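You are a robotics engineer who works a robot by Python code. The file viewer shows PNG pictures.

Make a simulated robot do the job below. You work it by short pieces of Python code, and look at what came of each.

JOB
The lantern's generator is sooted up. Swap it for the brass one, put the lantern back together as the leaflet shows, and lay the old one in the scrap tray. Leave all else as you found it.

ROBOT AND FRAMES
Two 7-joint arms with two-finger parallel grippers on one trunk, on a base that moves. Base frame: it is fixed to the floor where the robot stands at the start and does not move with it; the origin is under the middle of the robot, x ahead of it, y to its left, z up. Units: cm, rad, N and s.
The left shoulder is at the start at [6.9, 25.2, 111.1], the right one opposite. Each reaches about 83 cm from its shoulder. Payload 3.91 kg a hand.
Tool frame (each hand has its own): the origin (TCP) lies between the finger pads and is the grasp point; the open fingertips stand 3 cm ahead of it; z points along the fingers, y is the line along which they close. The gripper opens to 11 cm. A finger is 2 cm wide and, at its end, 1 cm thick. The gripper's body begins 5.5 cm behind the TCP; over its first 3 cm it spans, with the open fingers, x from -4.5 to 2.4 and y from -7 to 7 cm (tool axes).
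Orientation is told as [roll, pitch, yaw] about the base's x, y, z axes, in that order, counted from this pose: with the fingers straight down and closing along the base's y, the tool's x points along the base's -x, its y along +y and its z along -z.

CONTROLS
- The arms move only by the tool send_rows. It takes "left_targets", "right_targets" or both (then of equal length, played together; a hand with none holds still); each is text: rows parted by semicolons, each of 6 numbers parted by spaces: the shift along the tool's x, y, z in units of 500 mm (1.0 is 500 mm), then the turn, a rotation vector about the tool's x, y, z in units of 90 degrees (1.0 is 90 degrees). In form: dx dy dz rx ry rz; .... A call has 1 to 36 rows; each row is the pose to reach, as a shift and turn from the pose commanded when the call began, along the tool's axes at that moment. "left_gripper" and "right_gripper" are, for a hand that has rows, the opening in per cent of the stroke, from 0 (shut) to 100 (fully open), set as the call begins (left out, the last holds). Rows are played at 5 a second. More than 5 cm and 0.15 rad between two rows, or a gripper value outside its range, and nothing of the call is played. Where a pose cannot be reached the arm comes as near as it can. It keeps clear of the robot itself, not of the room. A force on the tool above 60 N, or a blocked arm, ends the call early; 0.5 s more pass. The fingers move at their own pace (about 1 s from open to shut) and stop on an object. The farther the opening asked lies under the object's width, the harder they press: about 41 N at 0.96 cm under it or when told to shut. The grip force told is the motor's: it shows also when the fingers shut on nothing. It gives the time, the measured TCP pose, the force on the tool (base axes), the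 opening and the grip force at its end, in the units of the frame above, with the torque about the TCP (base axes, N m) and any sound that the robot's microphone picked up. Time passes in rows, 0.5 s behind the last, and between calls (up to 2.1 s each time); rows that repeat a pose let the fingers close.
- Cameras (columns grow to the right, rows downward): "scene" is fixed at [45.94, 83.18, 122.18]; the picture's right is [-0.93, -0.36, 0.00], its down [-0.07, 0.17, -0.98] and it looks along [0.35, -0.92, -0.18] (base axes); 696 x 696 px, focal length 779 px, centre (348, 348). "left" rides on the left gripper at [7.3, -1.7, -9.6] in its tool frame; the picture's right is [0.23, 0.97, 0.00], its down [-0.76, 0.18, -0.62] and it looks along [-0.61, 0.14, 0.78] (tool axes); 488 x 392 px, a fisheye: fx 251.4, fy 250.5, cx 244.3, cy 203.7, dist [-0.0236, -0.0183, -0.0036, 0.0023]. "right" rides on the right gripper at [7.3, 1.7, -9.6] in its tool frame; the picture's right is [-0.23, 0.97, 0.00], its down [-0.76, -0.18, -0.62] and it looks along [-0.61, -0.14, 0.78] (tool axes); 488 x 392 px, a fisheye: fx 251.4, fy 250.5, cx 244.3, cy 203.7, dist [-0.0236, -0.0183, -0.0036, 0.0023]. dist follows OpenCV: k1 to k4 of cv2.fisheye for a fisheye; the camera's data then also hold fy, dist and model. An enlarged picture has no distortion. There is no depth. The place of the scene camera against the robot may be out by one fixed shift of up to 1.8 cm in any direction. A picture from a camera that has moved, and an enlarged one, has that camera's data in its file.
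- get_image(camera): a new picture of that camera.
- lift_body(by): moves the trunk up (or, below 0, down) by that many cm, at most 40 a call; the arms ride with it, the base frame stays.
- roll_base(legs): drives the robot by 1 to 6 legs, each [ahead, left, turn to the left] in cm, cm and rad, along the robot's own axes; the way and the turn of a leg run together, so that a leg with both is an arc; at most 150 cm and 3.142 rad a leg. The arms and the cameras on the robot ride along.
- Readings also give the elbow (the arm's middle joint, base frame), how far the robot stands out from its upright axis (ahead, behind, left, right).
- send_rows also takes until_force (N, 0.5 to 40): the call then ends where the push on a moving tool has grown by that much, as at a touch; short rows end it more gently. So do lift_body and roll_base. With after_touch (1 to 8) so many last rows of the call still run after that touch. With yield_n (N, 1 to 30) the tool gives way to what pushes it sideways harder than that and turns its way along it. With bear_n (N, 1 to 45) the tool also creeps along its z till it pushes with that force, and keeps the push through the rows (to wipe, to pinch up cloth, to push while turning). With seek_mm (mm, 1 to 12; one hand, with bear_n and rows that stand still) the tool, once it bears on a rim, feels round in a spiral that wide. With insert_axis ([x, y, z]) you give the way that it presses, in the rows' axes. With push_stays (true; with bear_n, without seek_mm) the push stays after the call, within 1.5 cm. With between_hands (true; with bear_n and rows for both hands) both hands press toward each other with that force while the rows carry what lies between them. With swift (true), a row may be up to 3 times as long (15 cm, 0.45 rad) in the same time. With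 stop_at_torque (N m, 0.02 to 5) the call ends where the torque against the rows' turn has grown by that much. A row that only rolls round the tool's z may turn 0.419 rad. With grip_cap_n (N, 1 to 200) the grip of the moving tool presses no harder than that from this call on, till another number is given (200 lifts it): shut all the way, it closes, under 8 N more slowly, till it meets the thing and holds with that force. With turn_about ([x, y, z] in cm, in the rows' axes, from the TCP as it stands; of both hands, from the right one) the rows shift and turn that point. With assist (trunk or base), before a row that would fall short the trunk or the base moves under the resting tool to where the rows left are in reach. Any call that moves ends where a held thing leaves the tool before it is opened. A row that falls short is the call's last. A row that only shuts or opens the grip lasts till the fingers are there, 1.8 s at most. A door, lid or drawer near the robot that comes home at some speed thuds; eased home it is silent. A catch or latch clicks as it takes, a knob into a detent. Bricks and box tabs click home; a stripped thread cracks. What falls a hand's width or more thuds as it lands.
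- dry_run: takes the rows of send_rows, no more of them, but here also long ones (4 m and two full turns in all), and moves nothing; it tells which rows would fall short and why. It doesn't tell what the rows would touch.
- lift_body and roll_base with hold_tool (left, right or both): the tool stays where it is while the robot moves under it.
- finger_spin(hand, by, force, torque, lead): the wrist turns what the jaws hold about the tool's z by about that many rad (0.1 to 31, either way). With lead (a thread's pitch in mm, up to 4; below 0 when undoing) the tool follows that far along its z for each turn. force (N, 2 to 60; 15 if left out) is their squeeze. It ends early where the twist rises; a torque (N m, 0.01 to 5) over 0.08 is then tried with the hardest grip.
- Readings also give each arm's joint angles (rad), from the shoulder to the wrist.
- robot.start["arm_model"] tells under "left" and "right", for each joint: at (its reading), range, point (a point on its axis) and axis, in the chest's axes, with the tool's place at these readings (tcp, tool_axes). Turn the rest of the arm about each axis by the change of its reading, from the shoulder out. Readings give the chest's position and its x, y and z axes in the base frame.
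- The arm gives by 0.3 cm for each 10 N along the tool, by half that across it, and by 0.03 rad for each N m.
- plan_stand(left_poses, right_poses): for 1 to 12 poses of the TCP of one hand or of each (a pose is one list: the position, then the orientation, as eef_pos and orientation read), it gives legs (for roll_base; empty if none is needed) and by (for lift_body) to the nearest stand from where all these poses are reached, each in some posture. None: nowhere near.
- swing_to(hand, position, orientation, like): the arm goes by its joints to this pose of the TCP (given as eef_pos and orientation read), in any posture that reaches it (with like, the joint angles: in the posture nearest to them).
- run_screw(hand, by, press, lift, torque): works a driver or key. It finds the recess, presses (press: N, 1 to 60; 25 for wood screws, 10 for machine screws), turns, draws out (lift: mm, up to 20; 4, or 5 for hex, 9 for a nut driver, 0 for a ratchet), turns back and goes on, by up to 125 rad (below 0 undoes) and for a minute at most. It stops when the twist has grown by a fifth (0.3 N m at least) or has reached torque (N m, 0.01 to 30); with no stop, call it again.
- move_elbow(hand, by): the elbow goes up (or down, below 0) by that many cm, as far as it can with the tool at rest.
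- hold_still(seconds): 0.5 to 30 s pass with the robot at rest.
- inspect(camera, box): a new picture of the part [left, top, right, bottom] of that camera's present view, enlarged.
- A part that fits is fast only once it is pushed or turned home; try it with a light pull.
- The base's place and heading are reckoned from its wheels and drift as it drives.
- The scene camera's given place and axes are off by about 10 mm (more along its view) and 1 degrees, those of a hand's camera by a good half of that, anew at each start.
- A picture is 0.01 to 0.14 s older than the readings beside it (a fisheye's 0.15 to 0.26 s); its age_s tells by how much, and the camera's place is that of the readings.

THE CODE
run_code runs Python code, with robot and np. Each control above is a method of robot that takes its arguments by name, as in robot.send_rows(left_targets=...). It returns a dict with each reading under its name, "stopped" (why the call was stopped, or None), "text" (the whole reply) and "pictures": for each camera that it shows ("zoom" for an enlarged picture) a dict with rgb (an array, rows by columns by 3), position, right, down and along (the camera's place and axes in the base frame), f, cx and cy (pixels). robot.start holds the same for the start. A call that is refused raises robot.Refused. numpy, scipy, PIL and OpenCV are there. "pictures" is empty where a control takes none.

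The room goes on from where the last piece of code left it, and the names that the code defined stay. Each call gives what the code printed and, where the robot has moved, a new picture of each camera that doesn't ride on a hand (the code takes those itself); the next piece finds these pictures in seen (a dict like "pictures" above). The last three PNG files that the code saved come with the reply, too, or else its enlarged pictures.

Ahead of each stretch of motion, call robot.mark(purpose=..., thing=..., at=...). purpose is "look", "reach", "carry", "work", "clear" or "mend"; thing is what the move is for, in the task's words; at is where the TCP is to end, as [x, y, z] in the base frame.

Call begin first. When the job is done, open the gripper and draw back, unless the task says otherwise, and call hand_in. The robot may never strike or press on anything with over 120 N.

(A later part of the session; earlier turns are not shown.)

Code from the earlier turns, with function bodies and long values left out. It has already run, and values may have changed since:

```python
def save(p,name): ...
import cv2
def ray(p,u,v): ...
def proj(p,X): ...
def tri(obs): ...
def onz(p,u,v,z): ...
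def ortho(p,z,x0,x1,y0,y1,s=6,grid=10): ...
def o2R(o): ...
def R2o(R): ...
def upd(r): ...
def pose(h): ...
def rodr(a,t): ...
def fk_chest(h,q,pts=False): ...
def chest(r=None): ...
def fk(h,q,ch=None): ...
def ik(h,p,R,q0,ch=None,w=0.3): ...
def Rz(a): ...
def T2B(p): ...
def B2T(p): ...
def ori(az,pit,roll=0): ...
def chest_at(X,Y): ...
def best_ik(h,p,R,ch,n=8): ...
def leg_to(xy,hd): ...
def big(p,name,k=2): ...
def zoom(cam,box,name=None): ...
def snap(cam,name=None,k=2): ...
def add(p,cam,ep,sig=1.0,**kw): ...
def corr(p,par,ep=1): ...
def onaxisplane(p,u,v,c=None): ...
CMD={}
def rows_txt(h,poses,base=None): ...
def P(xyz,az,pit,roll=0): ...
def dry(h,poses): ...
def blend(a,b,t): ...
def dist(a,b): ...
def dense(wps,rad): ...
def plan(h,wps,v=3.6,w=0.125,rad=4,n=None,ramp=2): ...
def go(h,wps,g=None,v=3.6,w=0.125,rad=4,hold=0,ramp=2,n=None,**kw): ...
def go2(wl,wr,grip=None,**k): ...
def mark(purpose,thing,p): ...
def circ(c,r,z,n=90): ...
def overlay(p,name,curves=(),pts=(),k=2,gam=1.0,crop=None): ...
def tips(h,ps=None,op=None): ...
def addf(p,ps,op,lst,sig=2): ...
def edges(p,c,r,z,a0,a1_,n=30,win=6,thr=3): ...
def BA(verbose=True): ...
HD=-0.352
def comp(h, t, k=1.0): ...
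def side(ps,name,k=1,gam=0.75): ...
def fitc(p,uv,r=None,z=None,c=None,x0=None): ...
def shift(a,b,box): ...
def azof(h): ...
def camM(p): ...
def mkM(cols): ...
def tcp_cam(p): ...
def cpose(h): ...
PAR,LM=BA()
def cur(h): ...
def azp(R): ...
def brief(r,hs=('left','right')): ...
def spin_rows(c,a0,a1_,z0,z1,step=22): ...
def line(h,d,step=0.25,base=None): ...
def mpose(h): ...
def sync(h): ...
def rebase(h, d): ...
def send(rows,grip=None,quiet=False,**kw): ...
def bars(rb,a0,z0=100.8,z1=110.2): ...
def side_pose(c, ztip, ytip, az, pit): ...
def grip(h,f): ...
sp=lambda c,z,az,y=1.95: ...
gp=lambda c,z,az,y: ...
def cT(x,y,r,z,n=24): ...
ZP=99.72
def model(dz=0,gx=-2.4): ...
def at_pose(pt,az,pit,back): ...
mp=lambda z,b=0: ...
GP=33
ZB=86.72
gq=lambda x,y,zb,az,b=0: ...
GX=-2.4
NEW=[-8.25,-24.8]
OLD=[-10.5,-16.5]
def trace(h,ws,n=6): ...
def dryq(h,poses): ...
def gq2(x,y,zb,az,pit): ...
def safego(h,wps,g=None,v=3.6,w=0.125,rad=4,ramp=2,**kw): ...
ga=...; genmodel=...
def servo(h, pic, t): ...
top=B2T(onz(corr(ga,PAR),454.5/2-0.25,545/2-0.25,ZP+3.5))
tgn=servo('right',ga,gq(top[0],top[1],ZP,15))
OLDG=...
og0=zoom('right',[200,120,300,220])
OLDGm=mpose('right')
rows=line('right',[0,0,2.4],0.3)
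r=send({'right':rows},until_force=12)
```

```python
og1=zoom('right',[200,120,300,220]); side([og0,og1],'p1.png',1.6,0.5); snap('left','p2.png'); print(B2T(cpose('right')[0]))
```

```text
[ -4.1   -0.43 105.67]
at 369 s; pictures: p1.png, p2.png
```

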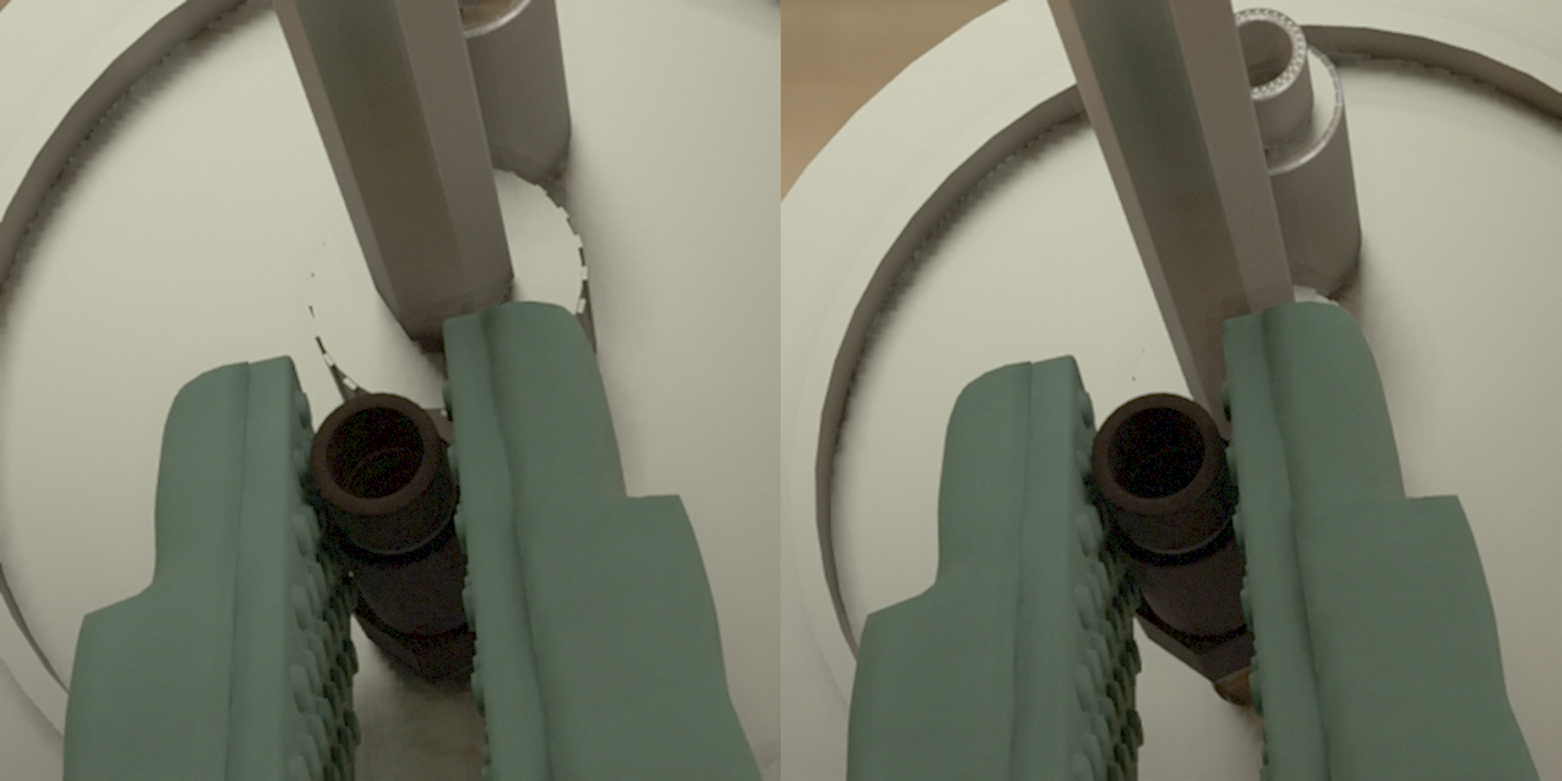

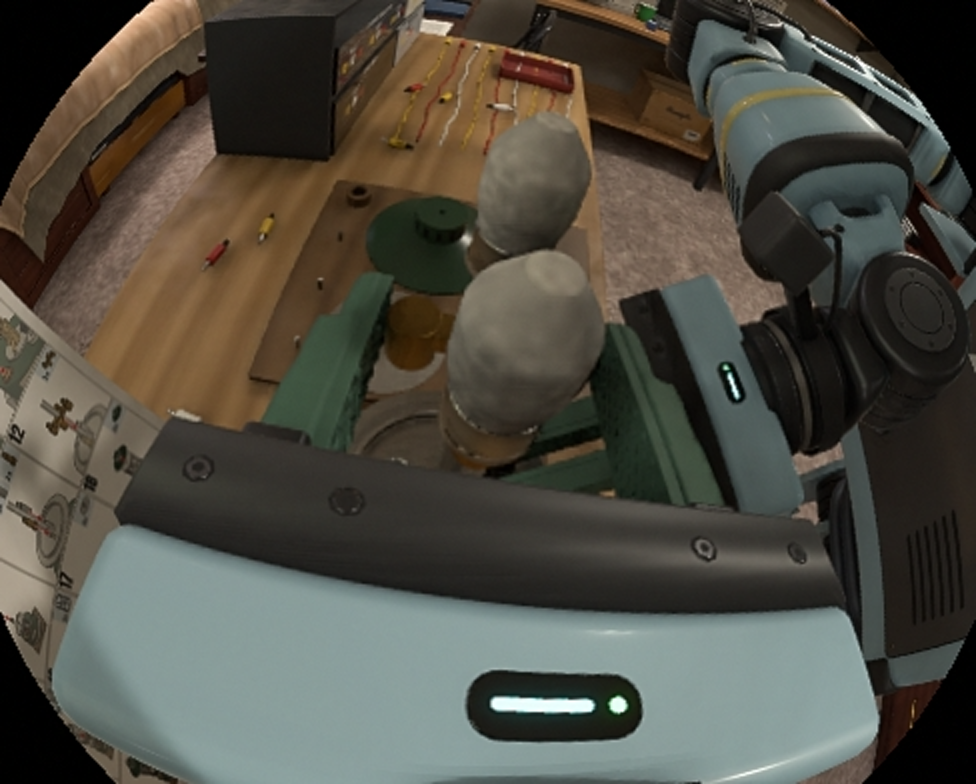

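```python
OLD24=CMD['right']
rows=plan('right',[gq(GX+0.07,0.05,ZP+3.3,15),gq(GX-2.0,-0.6,ZP+3.6,18)],v=0.5,rad=0.4,ramp=1)
print(len(rows),dryq('right',rows))
r=send({'right':rows},until_force=3)
st1=zoom('right',[190,90,310,210]); side([st1],'p1.png',2,0.55)
```

```text
8 every row is in reach
t 371.4 stopped: None
  right T [ -6.2   -1.18 106.87] az 17.8 err [-0.12 -0.04  0.  ] [-0.  1. -4.] F [ 0.48  0.71 -1.  ] M [ 0.   -0.01  0.01] open 1.02 grip 20.4 q [ 1.59  0.37 -1.69  2.18 -2.79  1.5   1.59]
at 371 s; pictures: scene, p1.png
```

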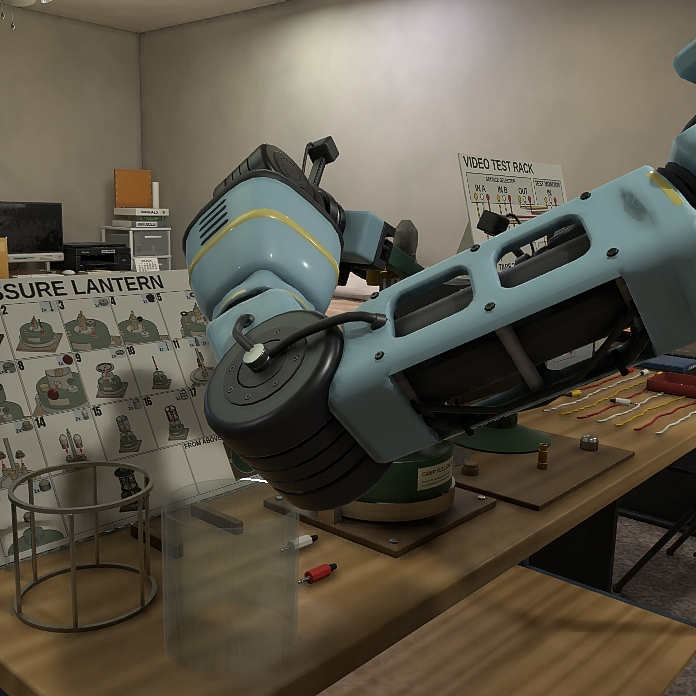

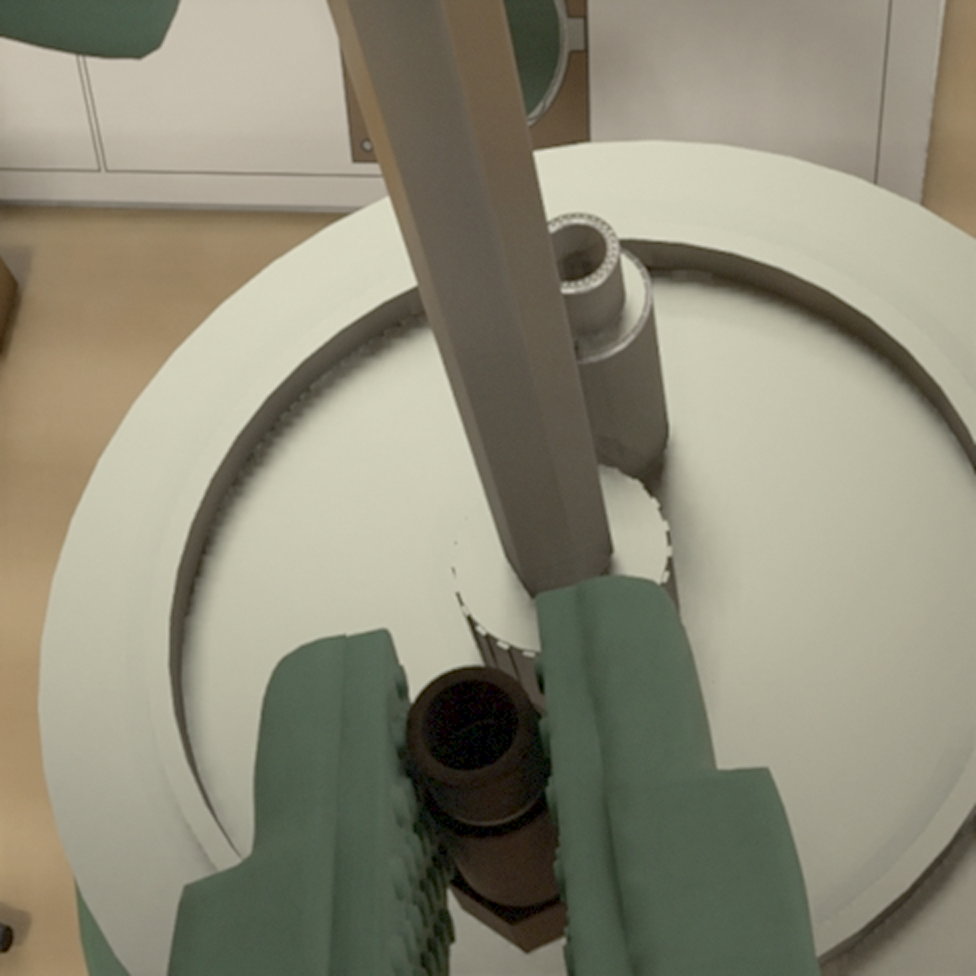

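```python
r=safego('right',[gq(-7.5,-4.5,ZP+2.5,35),gq(-10.5,-13,ZP-4,62),gq(*OLD,ZB+4,55),gq(*OLD,ZB+1.0,55)],rad=[3,4,2],v=3,w=0.11)
if r:
    r=send({'right':line('right',[0,0,-1.6],0.2)},until_force=2.5)
```

```text
t 374.2 stopped: None
  right T [-11.41 -17.86  91.32] az 55.1 err [0.1  0.08 0.05] [ 2. -1.  1.] F [-0.58  0.43 -0.9 ] M [0.02 0.03 0.  ] open 1.02 grip 20.7 q [ 0.95  1.11 -1.47  2.13 -2.68  0.3   0.53]
t 376.1 stopped: stopped in row 7 (right hand): the force on the tool changed by as much as was asked; the commanded pose now lies on the row's line, as far along as the tool got
  right T [-11.59 -18.05  90.44] az 55.0 err [-0.08 -0.11  0.06] [ 2. -1.  1.] F [ 0.24 -0.66  0.1 ] M [ 0.01 -0.01  0.  ] open 1.02 grip 20.7 q [ 0.84  1.09 -1.35  2.12 -2.58  0.3   0.39]
  > stopped in row 7 (right hand): the force on the tool changed by as much as was asked; the commanded pose now lies on the row's line, as far along as the tool got
at 376 s; pictures: scene
```

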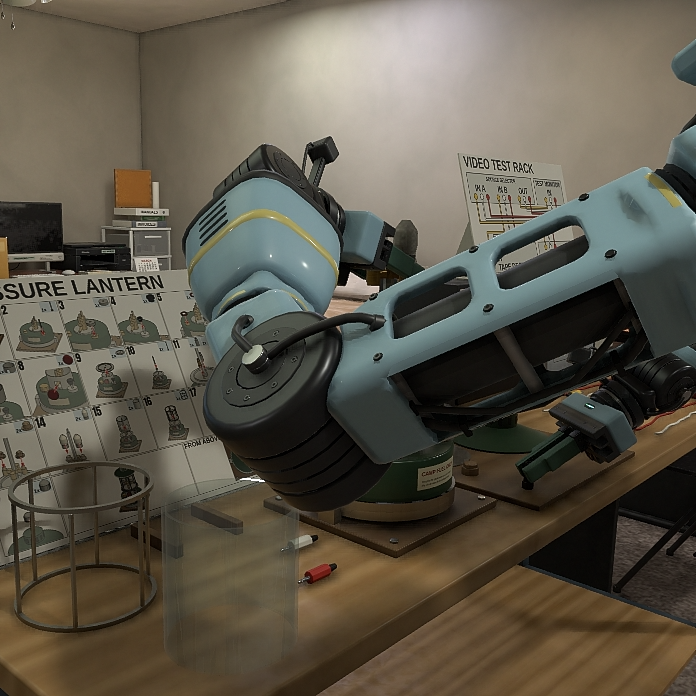

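```python
OLDSET=CMD['right']; og2=zoom('right',[200,120,300,220]); ZBG=ZP-(103.2-90.4); print(ZBG)
mark('clear',"the sooted generator",gq(*OLD,ZBG,55,3))
r=send({'right':[OLDSET]*2+[(OLDSET[0]-0.4*OLDSET[1][:,2],OLDSET[1])]},{'right':2.8},quiet=True)
mark('reach',"the brass generator",gq(*NEW,ZBG,55))
r=safego('right',[gq(*OLD,ZBG+0.3,55,3),gq(-9.8,-19,ZBG+3.5,55,3.5),gq(*NEW,ZBG+2.5,55,4),gq(*NEW,ZBG,55,2.6)],rad=[1.5,2,1.5],v=2.2)
```

```text
86.92
t 379.7 stopped: None
  right T [-10.44 -28.08  91.88] az 55.0 err [ 0.07 -0.05  0.  ] [1. 0. 1.] F [-0.02 -0.22  0.7 ] M [-0.   -0.02  0.  ] open 2.82 grip 0.1 q [ 1.09  1.33 -1.59  2.03 -1.09  0.13 -1.03]
at 380 s; pictures: scene, 380_zoom.png
```

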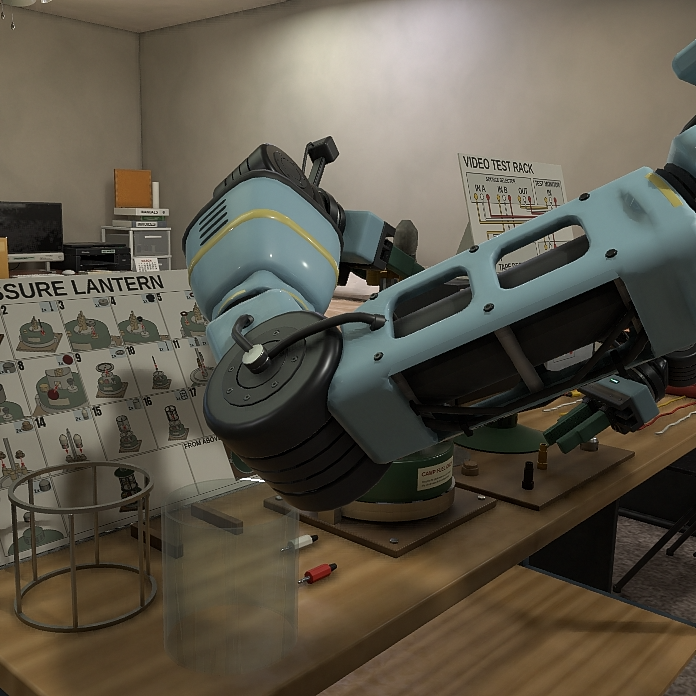

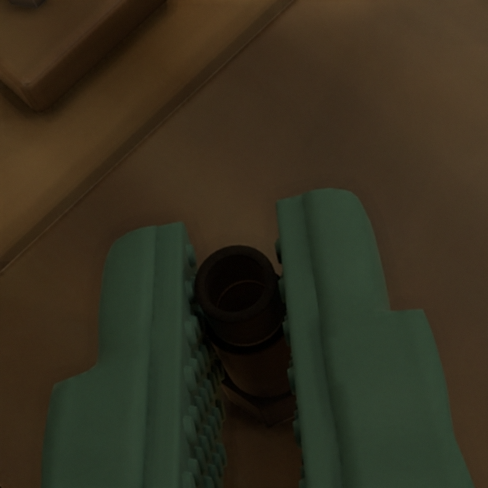

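```python
na=zoom('right',[200,120,300,220]); overlay(na,'p1.png',genmodel(*NEW,ZBG),gam=0.55); snap('right','p2.png'); side([og0,og2],'p3.png',1.6,0.5)
print(B2T(cpose('right')[0]),B2T(pose('right')[0]),B2T(CMD['right'][0]))
```

```text
[-10.44 -28.08  91.88] [-10.48 -28.08  91.8 ] [-10.51 -28.03  91.88]
at 380 s; pictures: p1.png, p2.png, p3.png
```

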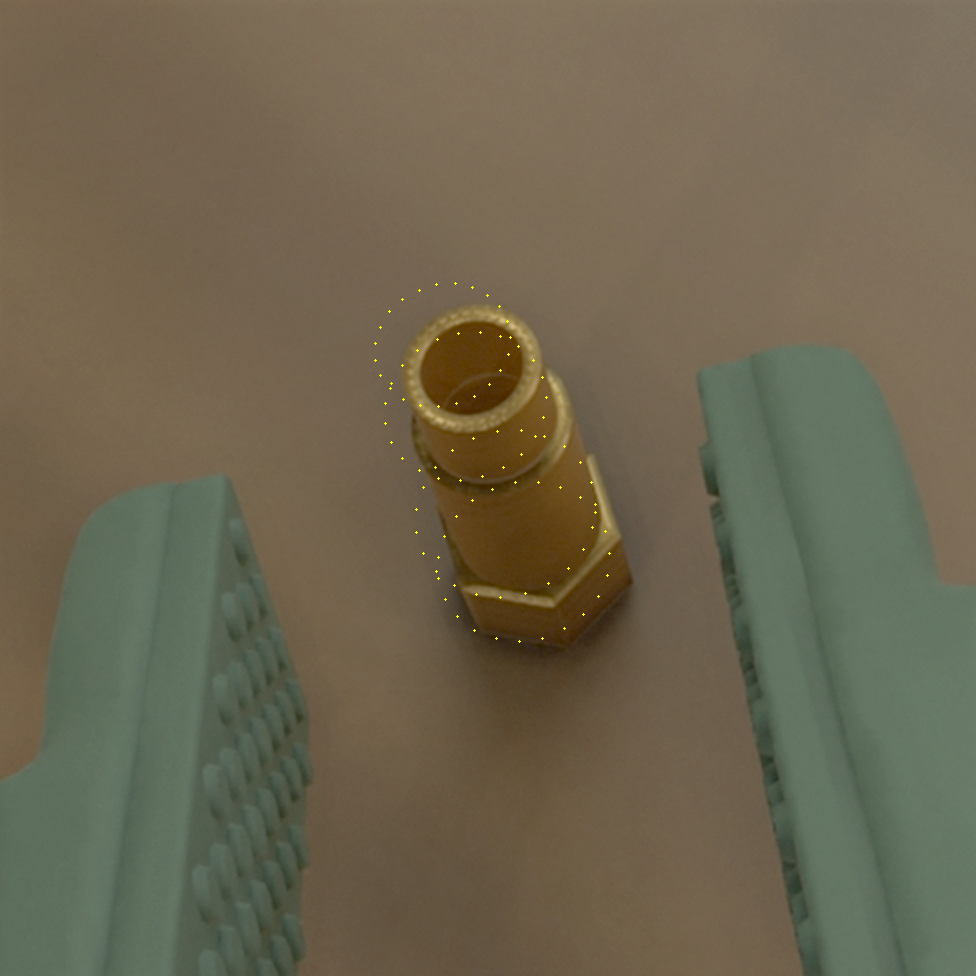

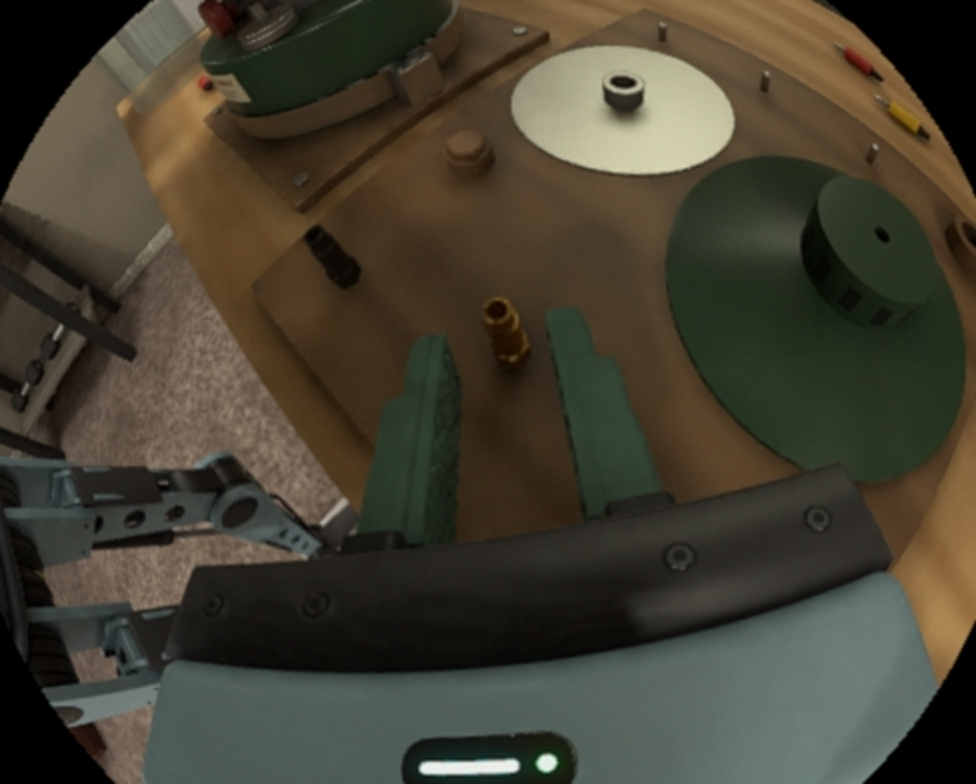

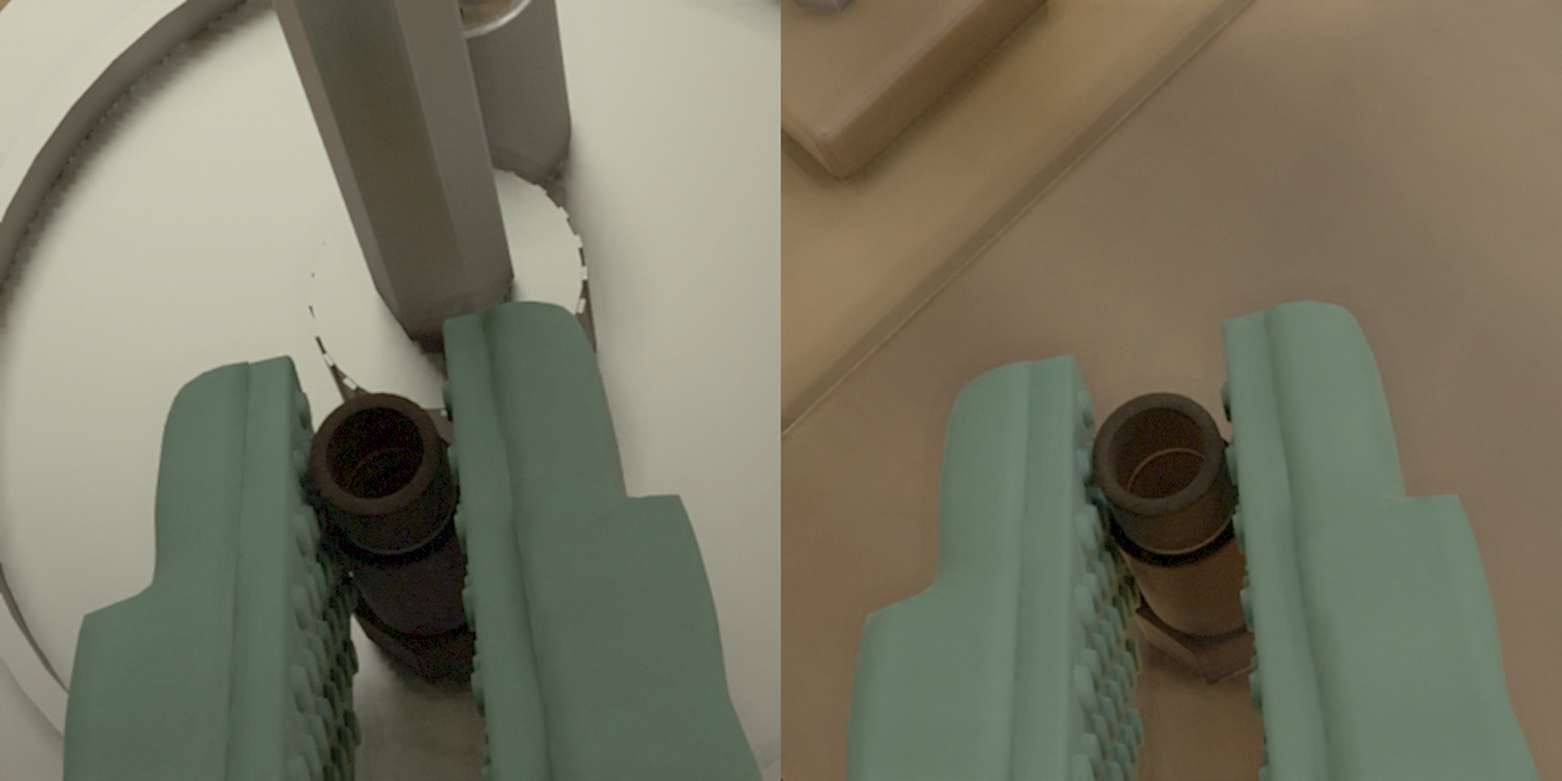

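```python
ztop=ZBG+3.45
pO=onz(corr(og2,PAR),234.2,283.3,ztop); tO=tcp_cam(og2); inTool=tO[1].T@(pO-tO[0]); print('old top in tool',inTool, B2T(pO))
pN=onz(corr(na,PAR),472.5/2-0.25,368/2-0.25,ztop); print('new top',B2T(pN))
Rg=ori(55,GP); tgt=(pN-Rg@inTool,Rg); tgn=servo('right',na,tgt); print(B2T(tgt[0]),B2T(tgn[0]))
r=safego('right',[tgn],v=0.7,until_force=3)
```

```text
old top in tool [0.85 0.01 1.45] [-10.61 -16.68  90.37]
new top [ -8.22 -25.06  90.37]
[ -9.19 -26.42  90.44] [ -9.27 -26.37  90.44]
t 381.4 stopped: None
  right T [ -9.27 -26.4   90.45] az 54.9 err [-0.   -0.02  0.01] [ 2. -1. -0.] F [-0.1   0.28 -0.8 ] M [ 0.01  0.01 -0.02] open 2.82 grip 0.0 q [ 1.16  1.25 -1.69  1.98 -1.17  0.08 -0.94]
at 381 s; pictures: scene
```

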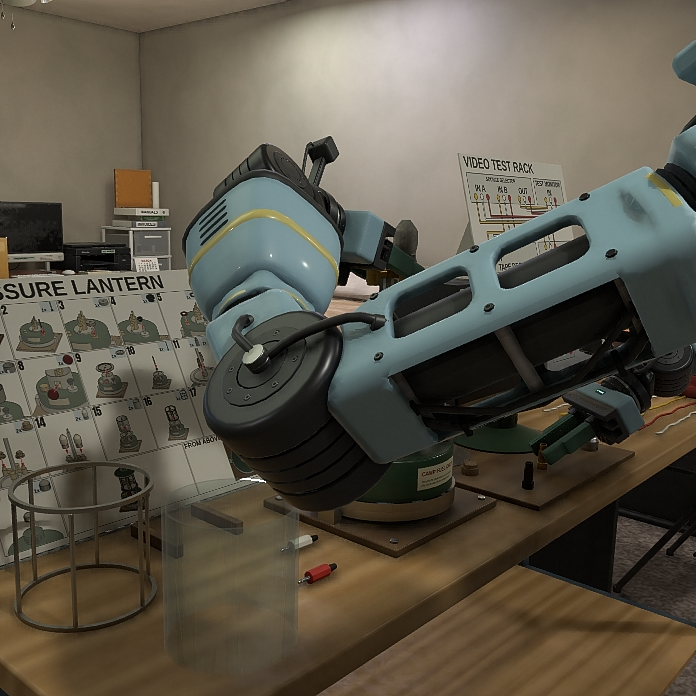

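```python
nb=zoom('right',[200,120,300,220]); side([og2,nb],'p1.png',1.6,0.5)
```

```text
at 381 s; pictures: p1.png
```

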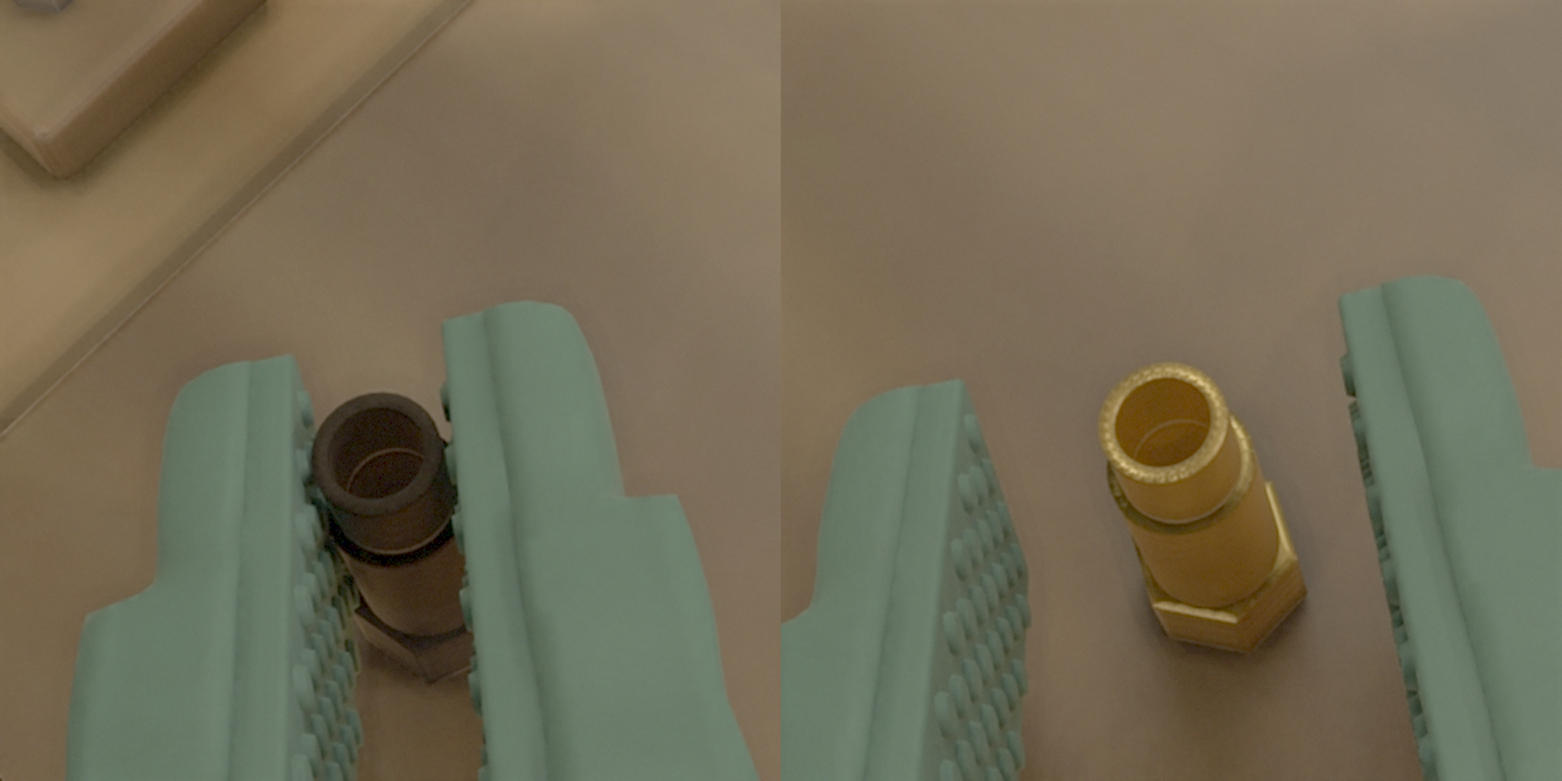

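```python
r=grip('right',14)
nc=zoom('right',[200,120,300,220]); side([og2,nc],'p1.png',2,0.5)
```

```text
t 383.0 stopped: None
  right T [ -9.25 -26.41  90.44] az 54.9 err [ 0.02 -0.03 -0.01] [ 2.  0. -1.] F [-0.06  0.02 -0.15] M [-0.02 -0.03  0.  ] open 1.03 grip 21.5 q [ 1.16  1.25 -1.69  1.98 -1.16  0.09 -0.94]
at 383 s; pictures: scene, p1.png
```

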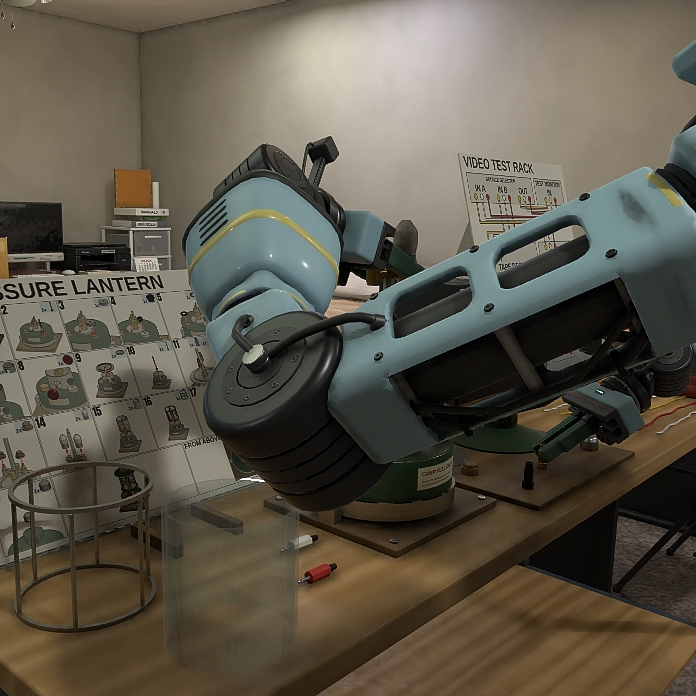

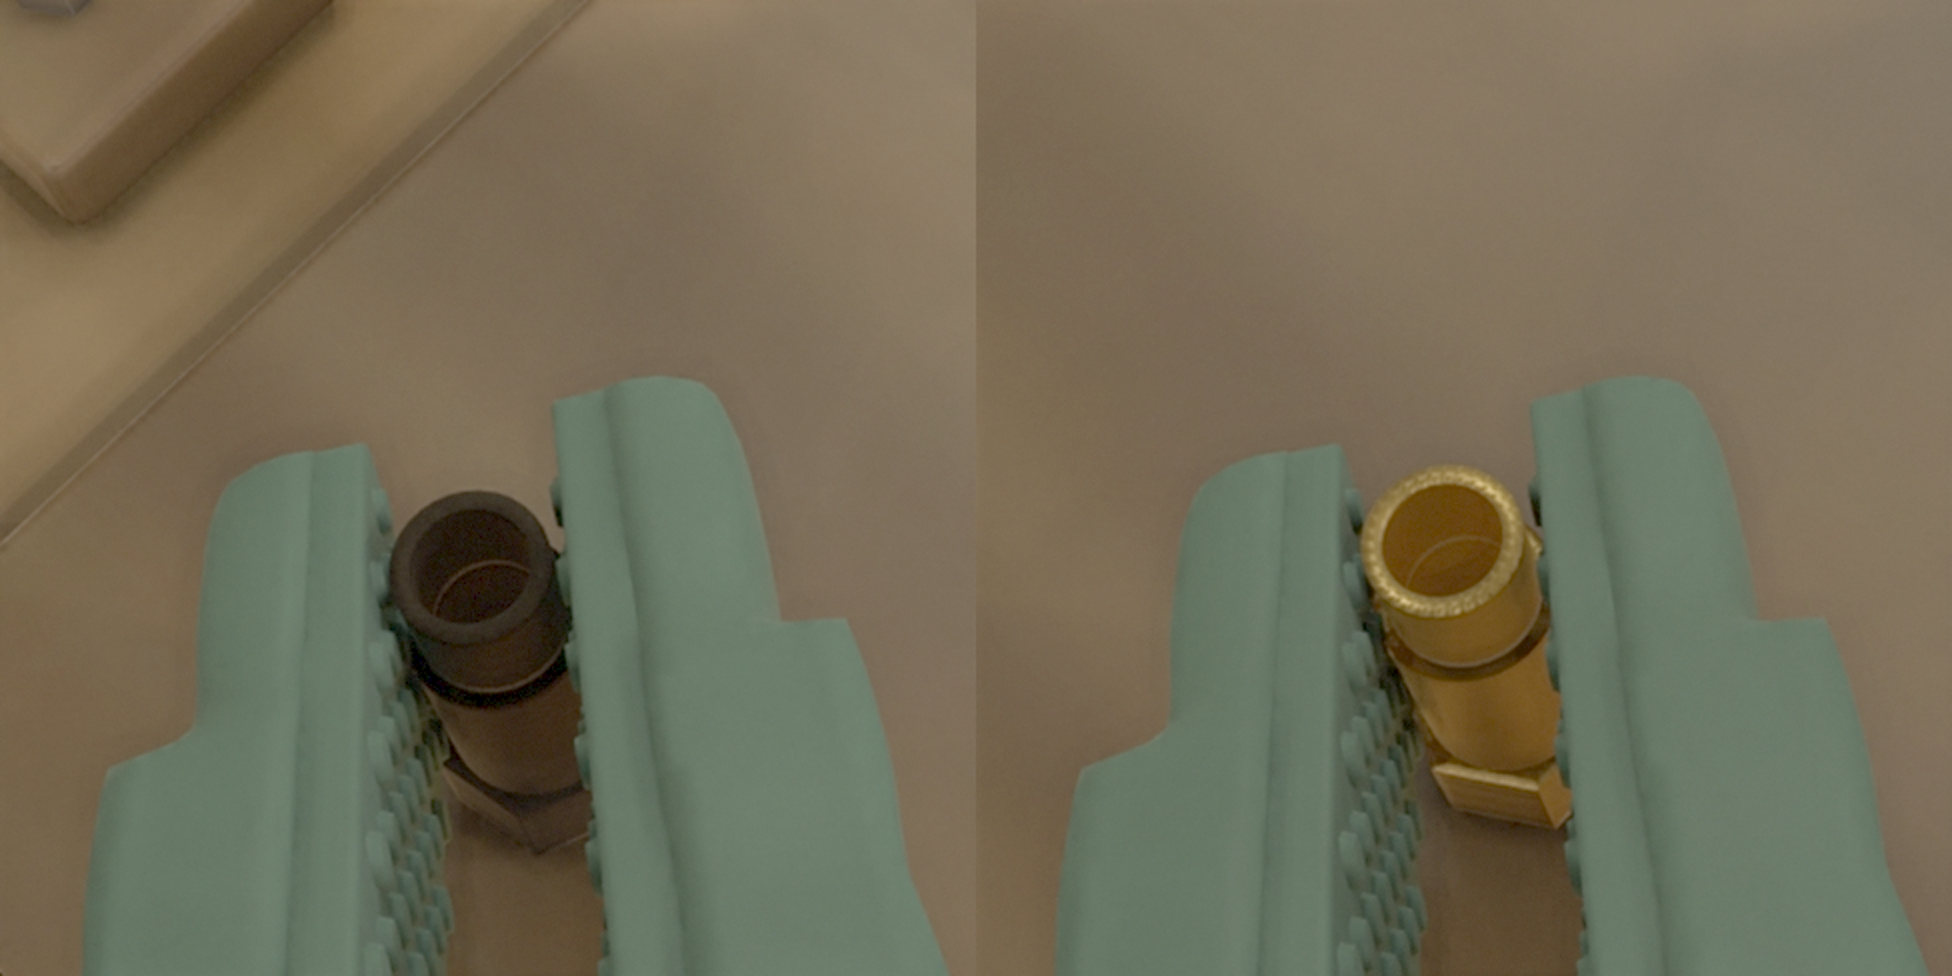

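```python
mark('carry',"the brass generator",OLDG)
r=send({'right':line('right',[0,0,2.0],0.5)},until_force=8)
if r['stopped'] is None:
    r=safego('right',[gq(-8.6,-24,ZBG+8,57),gq(-10.5,-13,ZP-1,62),gq(-8,-5.5,ZP+2.8,38),gq(-5.6,-2.6,ZP+3.2,22)],rad=[3,4,3],v=3,w=0.11)
    if r:
        st2=zoom('right',[185,110,285,210]); overlay(st2,'p1.png',[cT(GX,0,0.3,ZP,12),cT(GX,0,0.3,ZP+1.5,12),cT(0,0,1.2,ZP+1.4,36)],gam=0.55)
```

```text
t 384.3 stopped: None
  right T [ -9.36 -26.65  92.4 ] az 55.1 err [-0.09 -0.27 -0.04] [0. 0. 2.] F [ 0.13 -0.06  0.2 ] M [-0.03  0.01  0.01] open 1.03 grip 21.1 q [ 1.32  1.28 -1.83  2.03 -1.25  0.08 -0.8 ]
t 387.6 stopped: None
  right T [ -7.23  -3.33 106.28] az 21.6 err [ 0.01 -0.07 -0.18] [4. 1. 0.] F [-0.45  0.37 -0.1 ] M [-0.02 -0.01 -0.05] open 1.03 grip 21.2 q [ 1.43  0.49 -1.56  2.27 -2.86  1.46  1.41]
at 388 s; pictures: scene, p1.png
```

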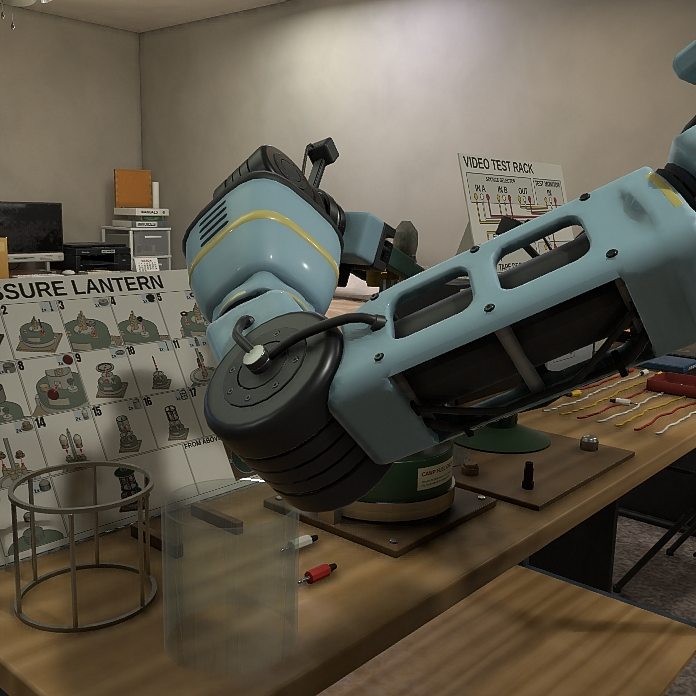

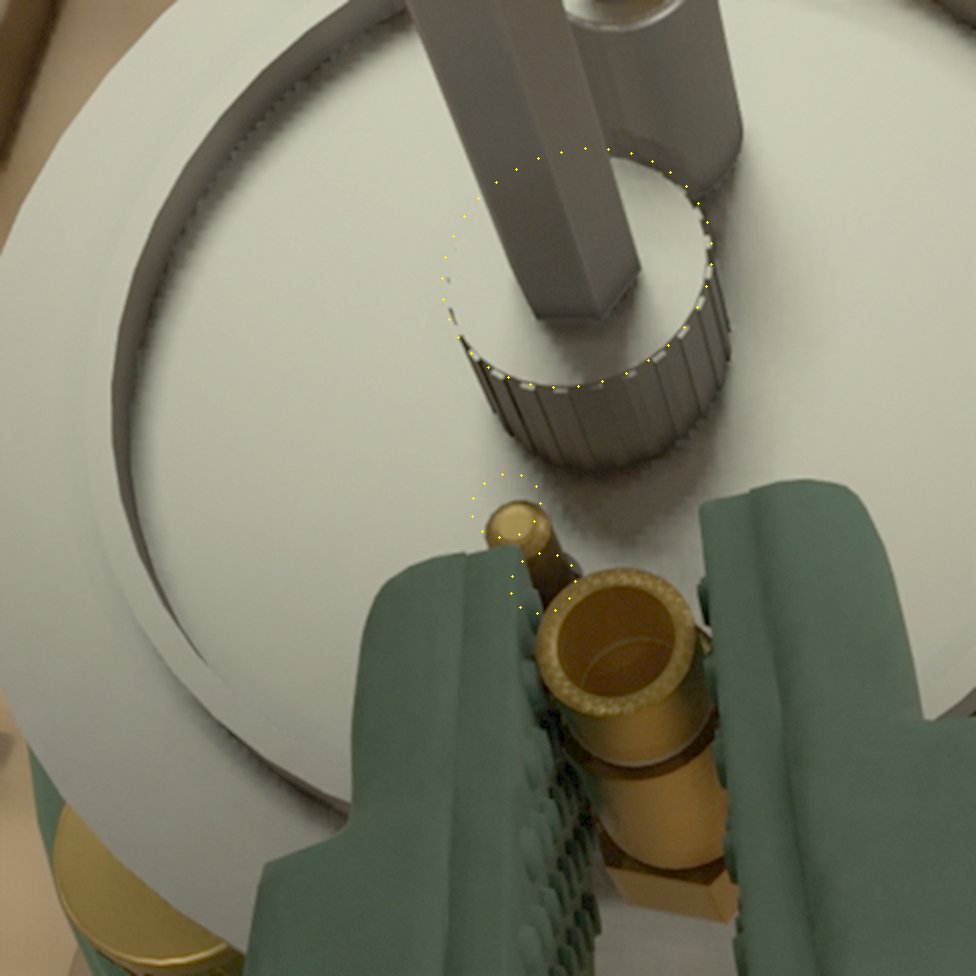

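```python
back=Rz(HD)@np.array([np.cos(np.radians(15)),np.sin(np.radians(15)),0])
GSEAT=(OLDG[0]-0.14*back,OLDG[1])
up=lambda t,dz:(t[0]+np.array([0,0,dz]),t[1])
r=safego('right',[up(GSEAT,2.9),up(GSEAT,1.7)],v=1.2,rad=0.8,w=0.06)
r=upd(robot.hold_still(seconds=0.5)); brief(r,('right',))
def warp_to(ref,new,z):
    H,W=np.asarray(new['rgb']).shape[:2]; q=corr(new,PAR); u,v=np.meshgrid(np.arange(W),np.arange(H))
    d=np.stack([(u-q['cx'])/q['f'],(v-q['cy'])/q['f'],np.ones_like(u,float)],-1)@np.array([q['right'],q['down'],q['along']])
    X=q['position']+d*((z-q['position'][2])/d[...,2])[...,None]
    uv=proj(corr(ref,PAR),X.reshape(-1,3)).reshape(H,W,2).astype(np.float32)
    o=dict(new); o['rgb']=cv2.remap(np.asarray(ref['rgb']).astype(np.uint8),uv[...,0],uv[...,1],cv2.INTER_CUBIC); return o
nd=zoom('right',[200,120,300,220])
w0=warp_to(og0,nd,ZP+0.3); w1_=warp_to(og0,nd,ZP+1.4)
side([w0,nd,w1_],'p1.png',1.3,0.5)
print(B2T(tcp_cam(og0)[0]),B2T(tcp_cam(nd)[0]))
```

```text
t 389.5 stopped: None
  right T [ -4.11  -0.53 104.86] az 14.9 err [ 0.06 -0.09 -0.02] [2. 1. 1.] F [ 0.65  0.56 -0.5 ] M [-0.01  0.02 -0.02] open 1.03 grip 21.0 q [ 1.47  0.34 -1.63  2.08 -2.86  1.5   1.53]
t 390.0 stopped: None
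  right T [ -4.11  -0.54 104.87] az 14.9 err [ 0.06 -0.1  -0.01] [2. 2. 1.] F [-0.29  0.1  -0.21] M [0.   0.02 0.03] open 1.03 grip 21.5 q [ 1.47  0.34 -1.63  2.08 -2.86  1.5   1.53]
[ -3.97  -0.59 103.2 ] [ -4.11  -0.54 104.87]
at 390 s; pictures: scene, p1.png
```

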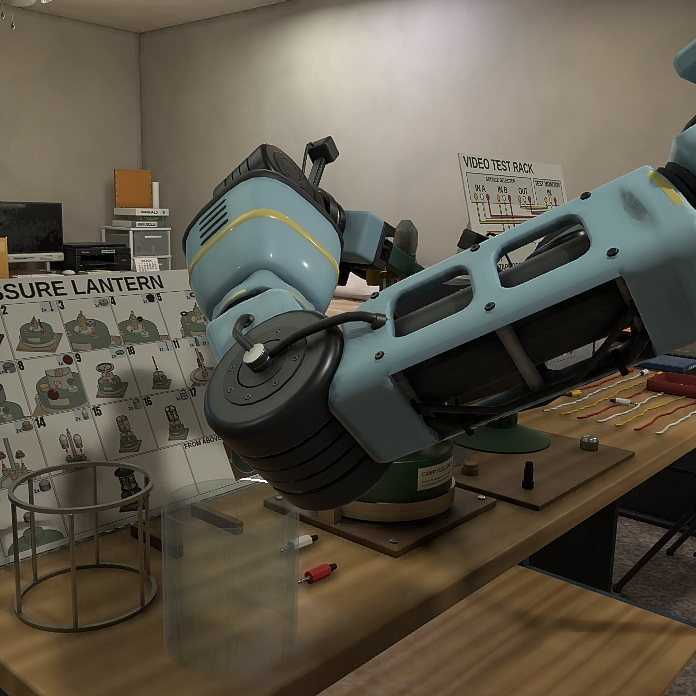

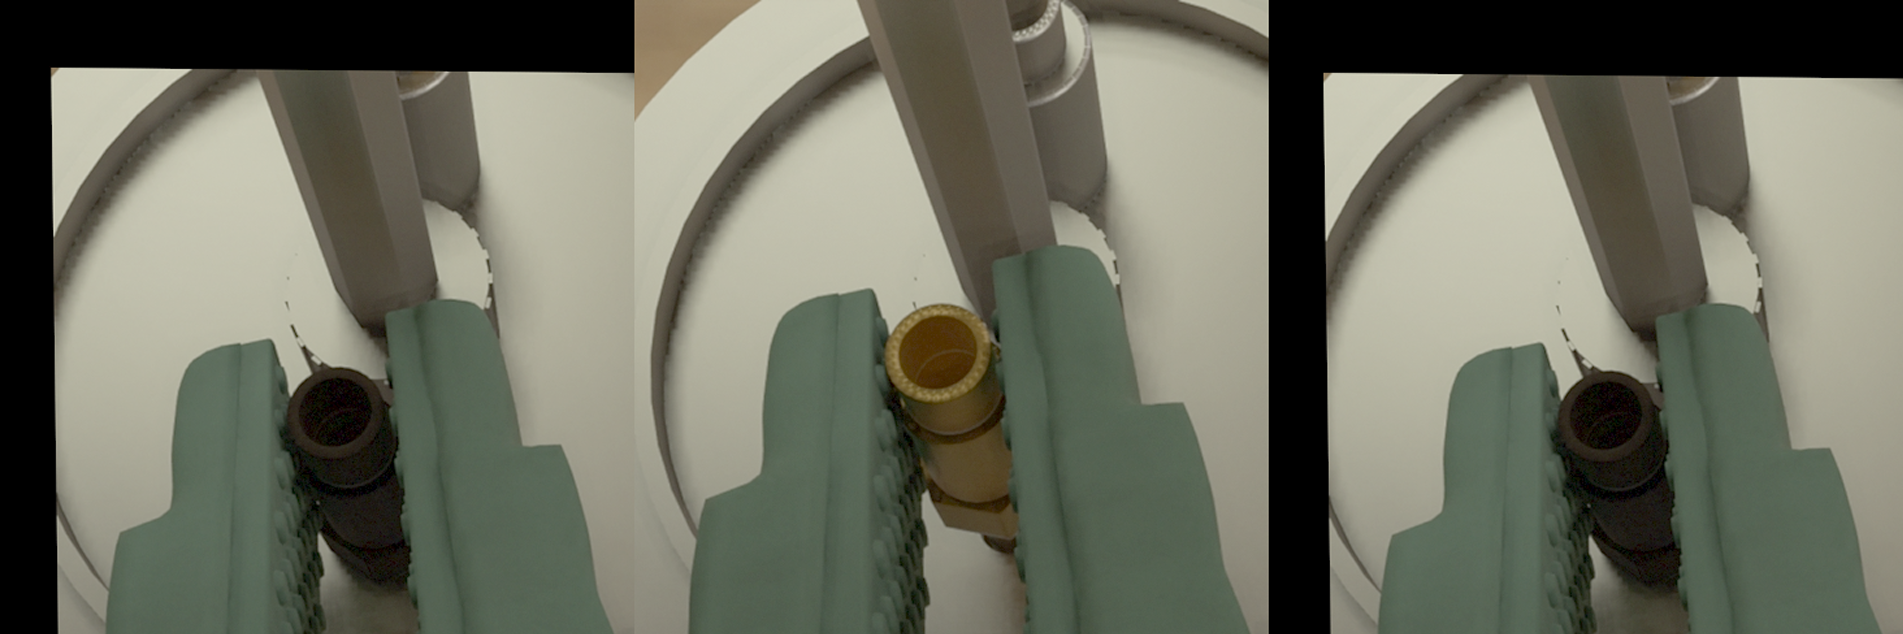

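```python
def resid(wr,new,box,z):
    s=shift(wr,new,box); q=corr(new,PAR); c=((box[0]+box[2])/2,(box[1]+box[3])/2)
    d=B2T(onz(q,c[0]+s[0],c[1]+s[1],z))-B2T(onz(q,*c,z)); return s,d
print('knurl',resid(w1_,nd,(335,150,385,190),ZP+1.4))
print('tube foot',resid(warp_to(og0,nd,ZP),nd,(335,105,385,160),ZP))
print('rib',resid(w0,nd,(48,62,170,200),ZP+0.3))
# generator axis in both views, in each view's own world
A=onz(corr(og0,PAR),234.2,283.3,tcp_cam(og0)[0][2]+(pO[2]-tO[0][2])); 
Bq=onz(corr(nd,PAR),(938-634.4)/1.3,354/1.3,tcp_cam(nd)[0][2]+(pO[2]-tO[0][2]))
print(B2T(A),B2T(Bq))
```

```text
knurl ((-6.25, -2.75, 0.99), array([0.04, 0.1 , 0.  ]))
tube foot ((-5.0, 1.25, 1.0), array([-0.02,  0.08,  0.  ]))
rib ((-6.75, -2.0, 0.99), array([0.04, 0.13, 0.  ]))
[ -2.35  -0.17 103.13] [ -2.35  -0.09 104.8 ]
at 390 s; pictures: none, as the robot has not moved
```

```python
mark('carry',"the brass generator",GSEAT)
rows=line('right',[0.02,0.02,-2.1],0.2); print(dryq('right',rows))
r=send({'right':rows},until_force=4)
ne=zoom('right',[200,120,300,220]); side([og0,ne],'p1.png',1.6,0.5); print(B2T(pose('right')[0]))
```

```text
every row is in reach
t 392.6 stopped: stopped in row 11 (right hand): the force on the tool changed by as much as was asked; the commanded pose now lies on the row's line, as far along as the tool got
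  right T [ -4.18  -0.42 103.29] az 14.9 err [-0.02  0.01  0.05] [3. 1. 3.] F [ 0.17 -0.47 -0.5 ] M [-0.03  0.02 -0.01] open 1.03 grip 21.3 q [ 1.54  0.33 -1.74  2.06 -2.86  1.46  1.63]
  > stopped in row 11 (right hand): the force on the tool changed by as much as was asked; the commanded pose now lies on the row's line, as far along as the tool got
[ -4.17  -0.56 103.16]
at 393 s; pictures: scene, p1.png
```

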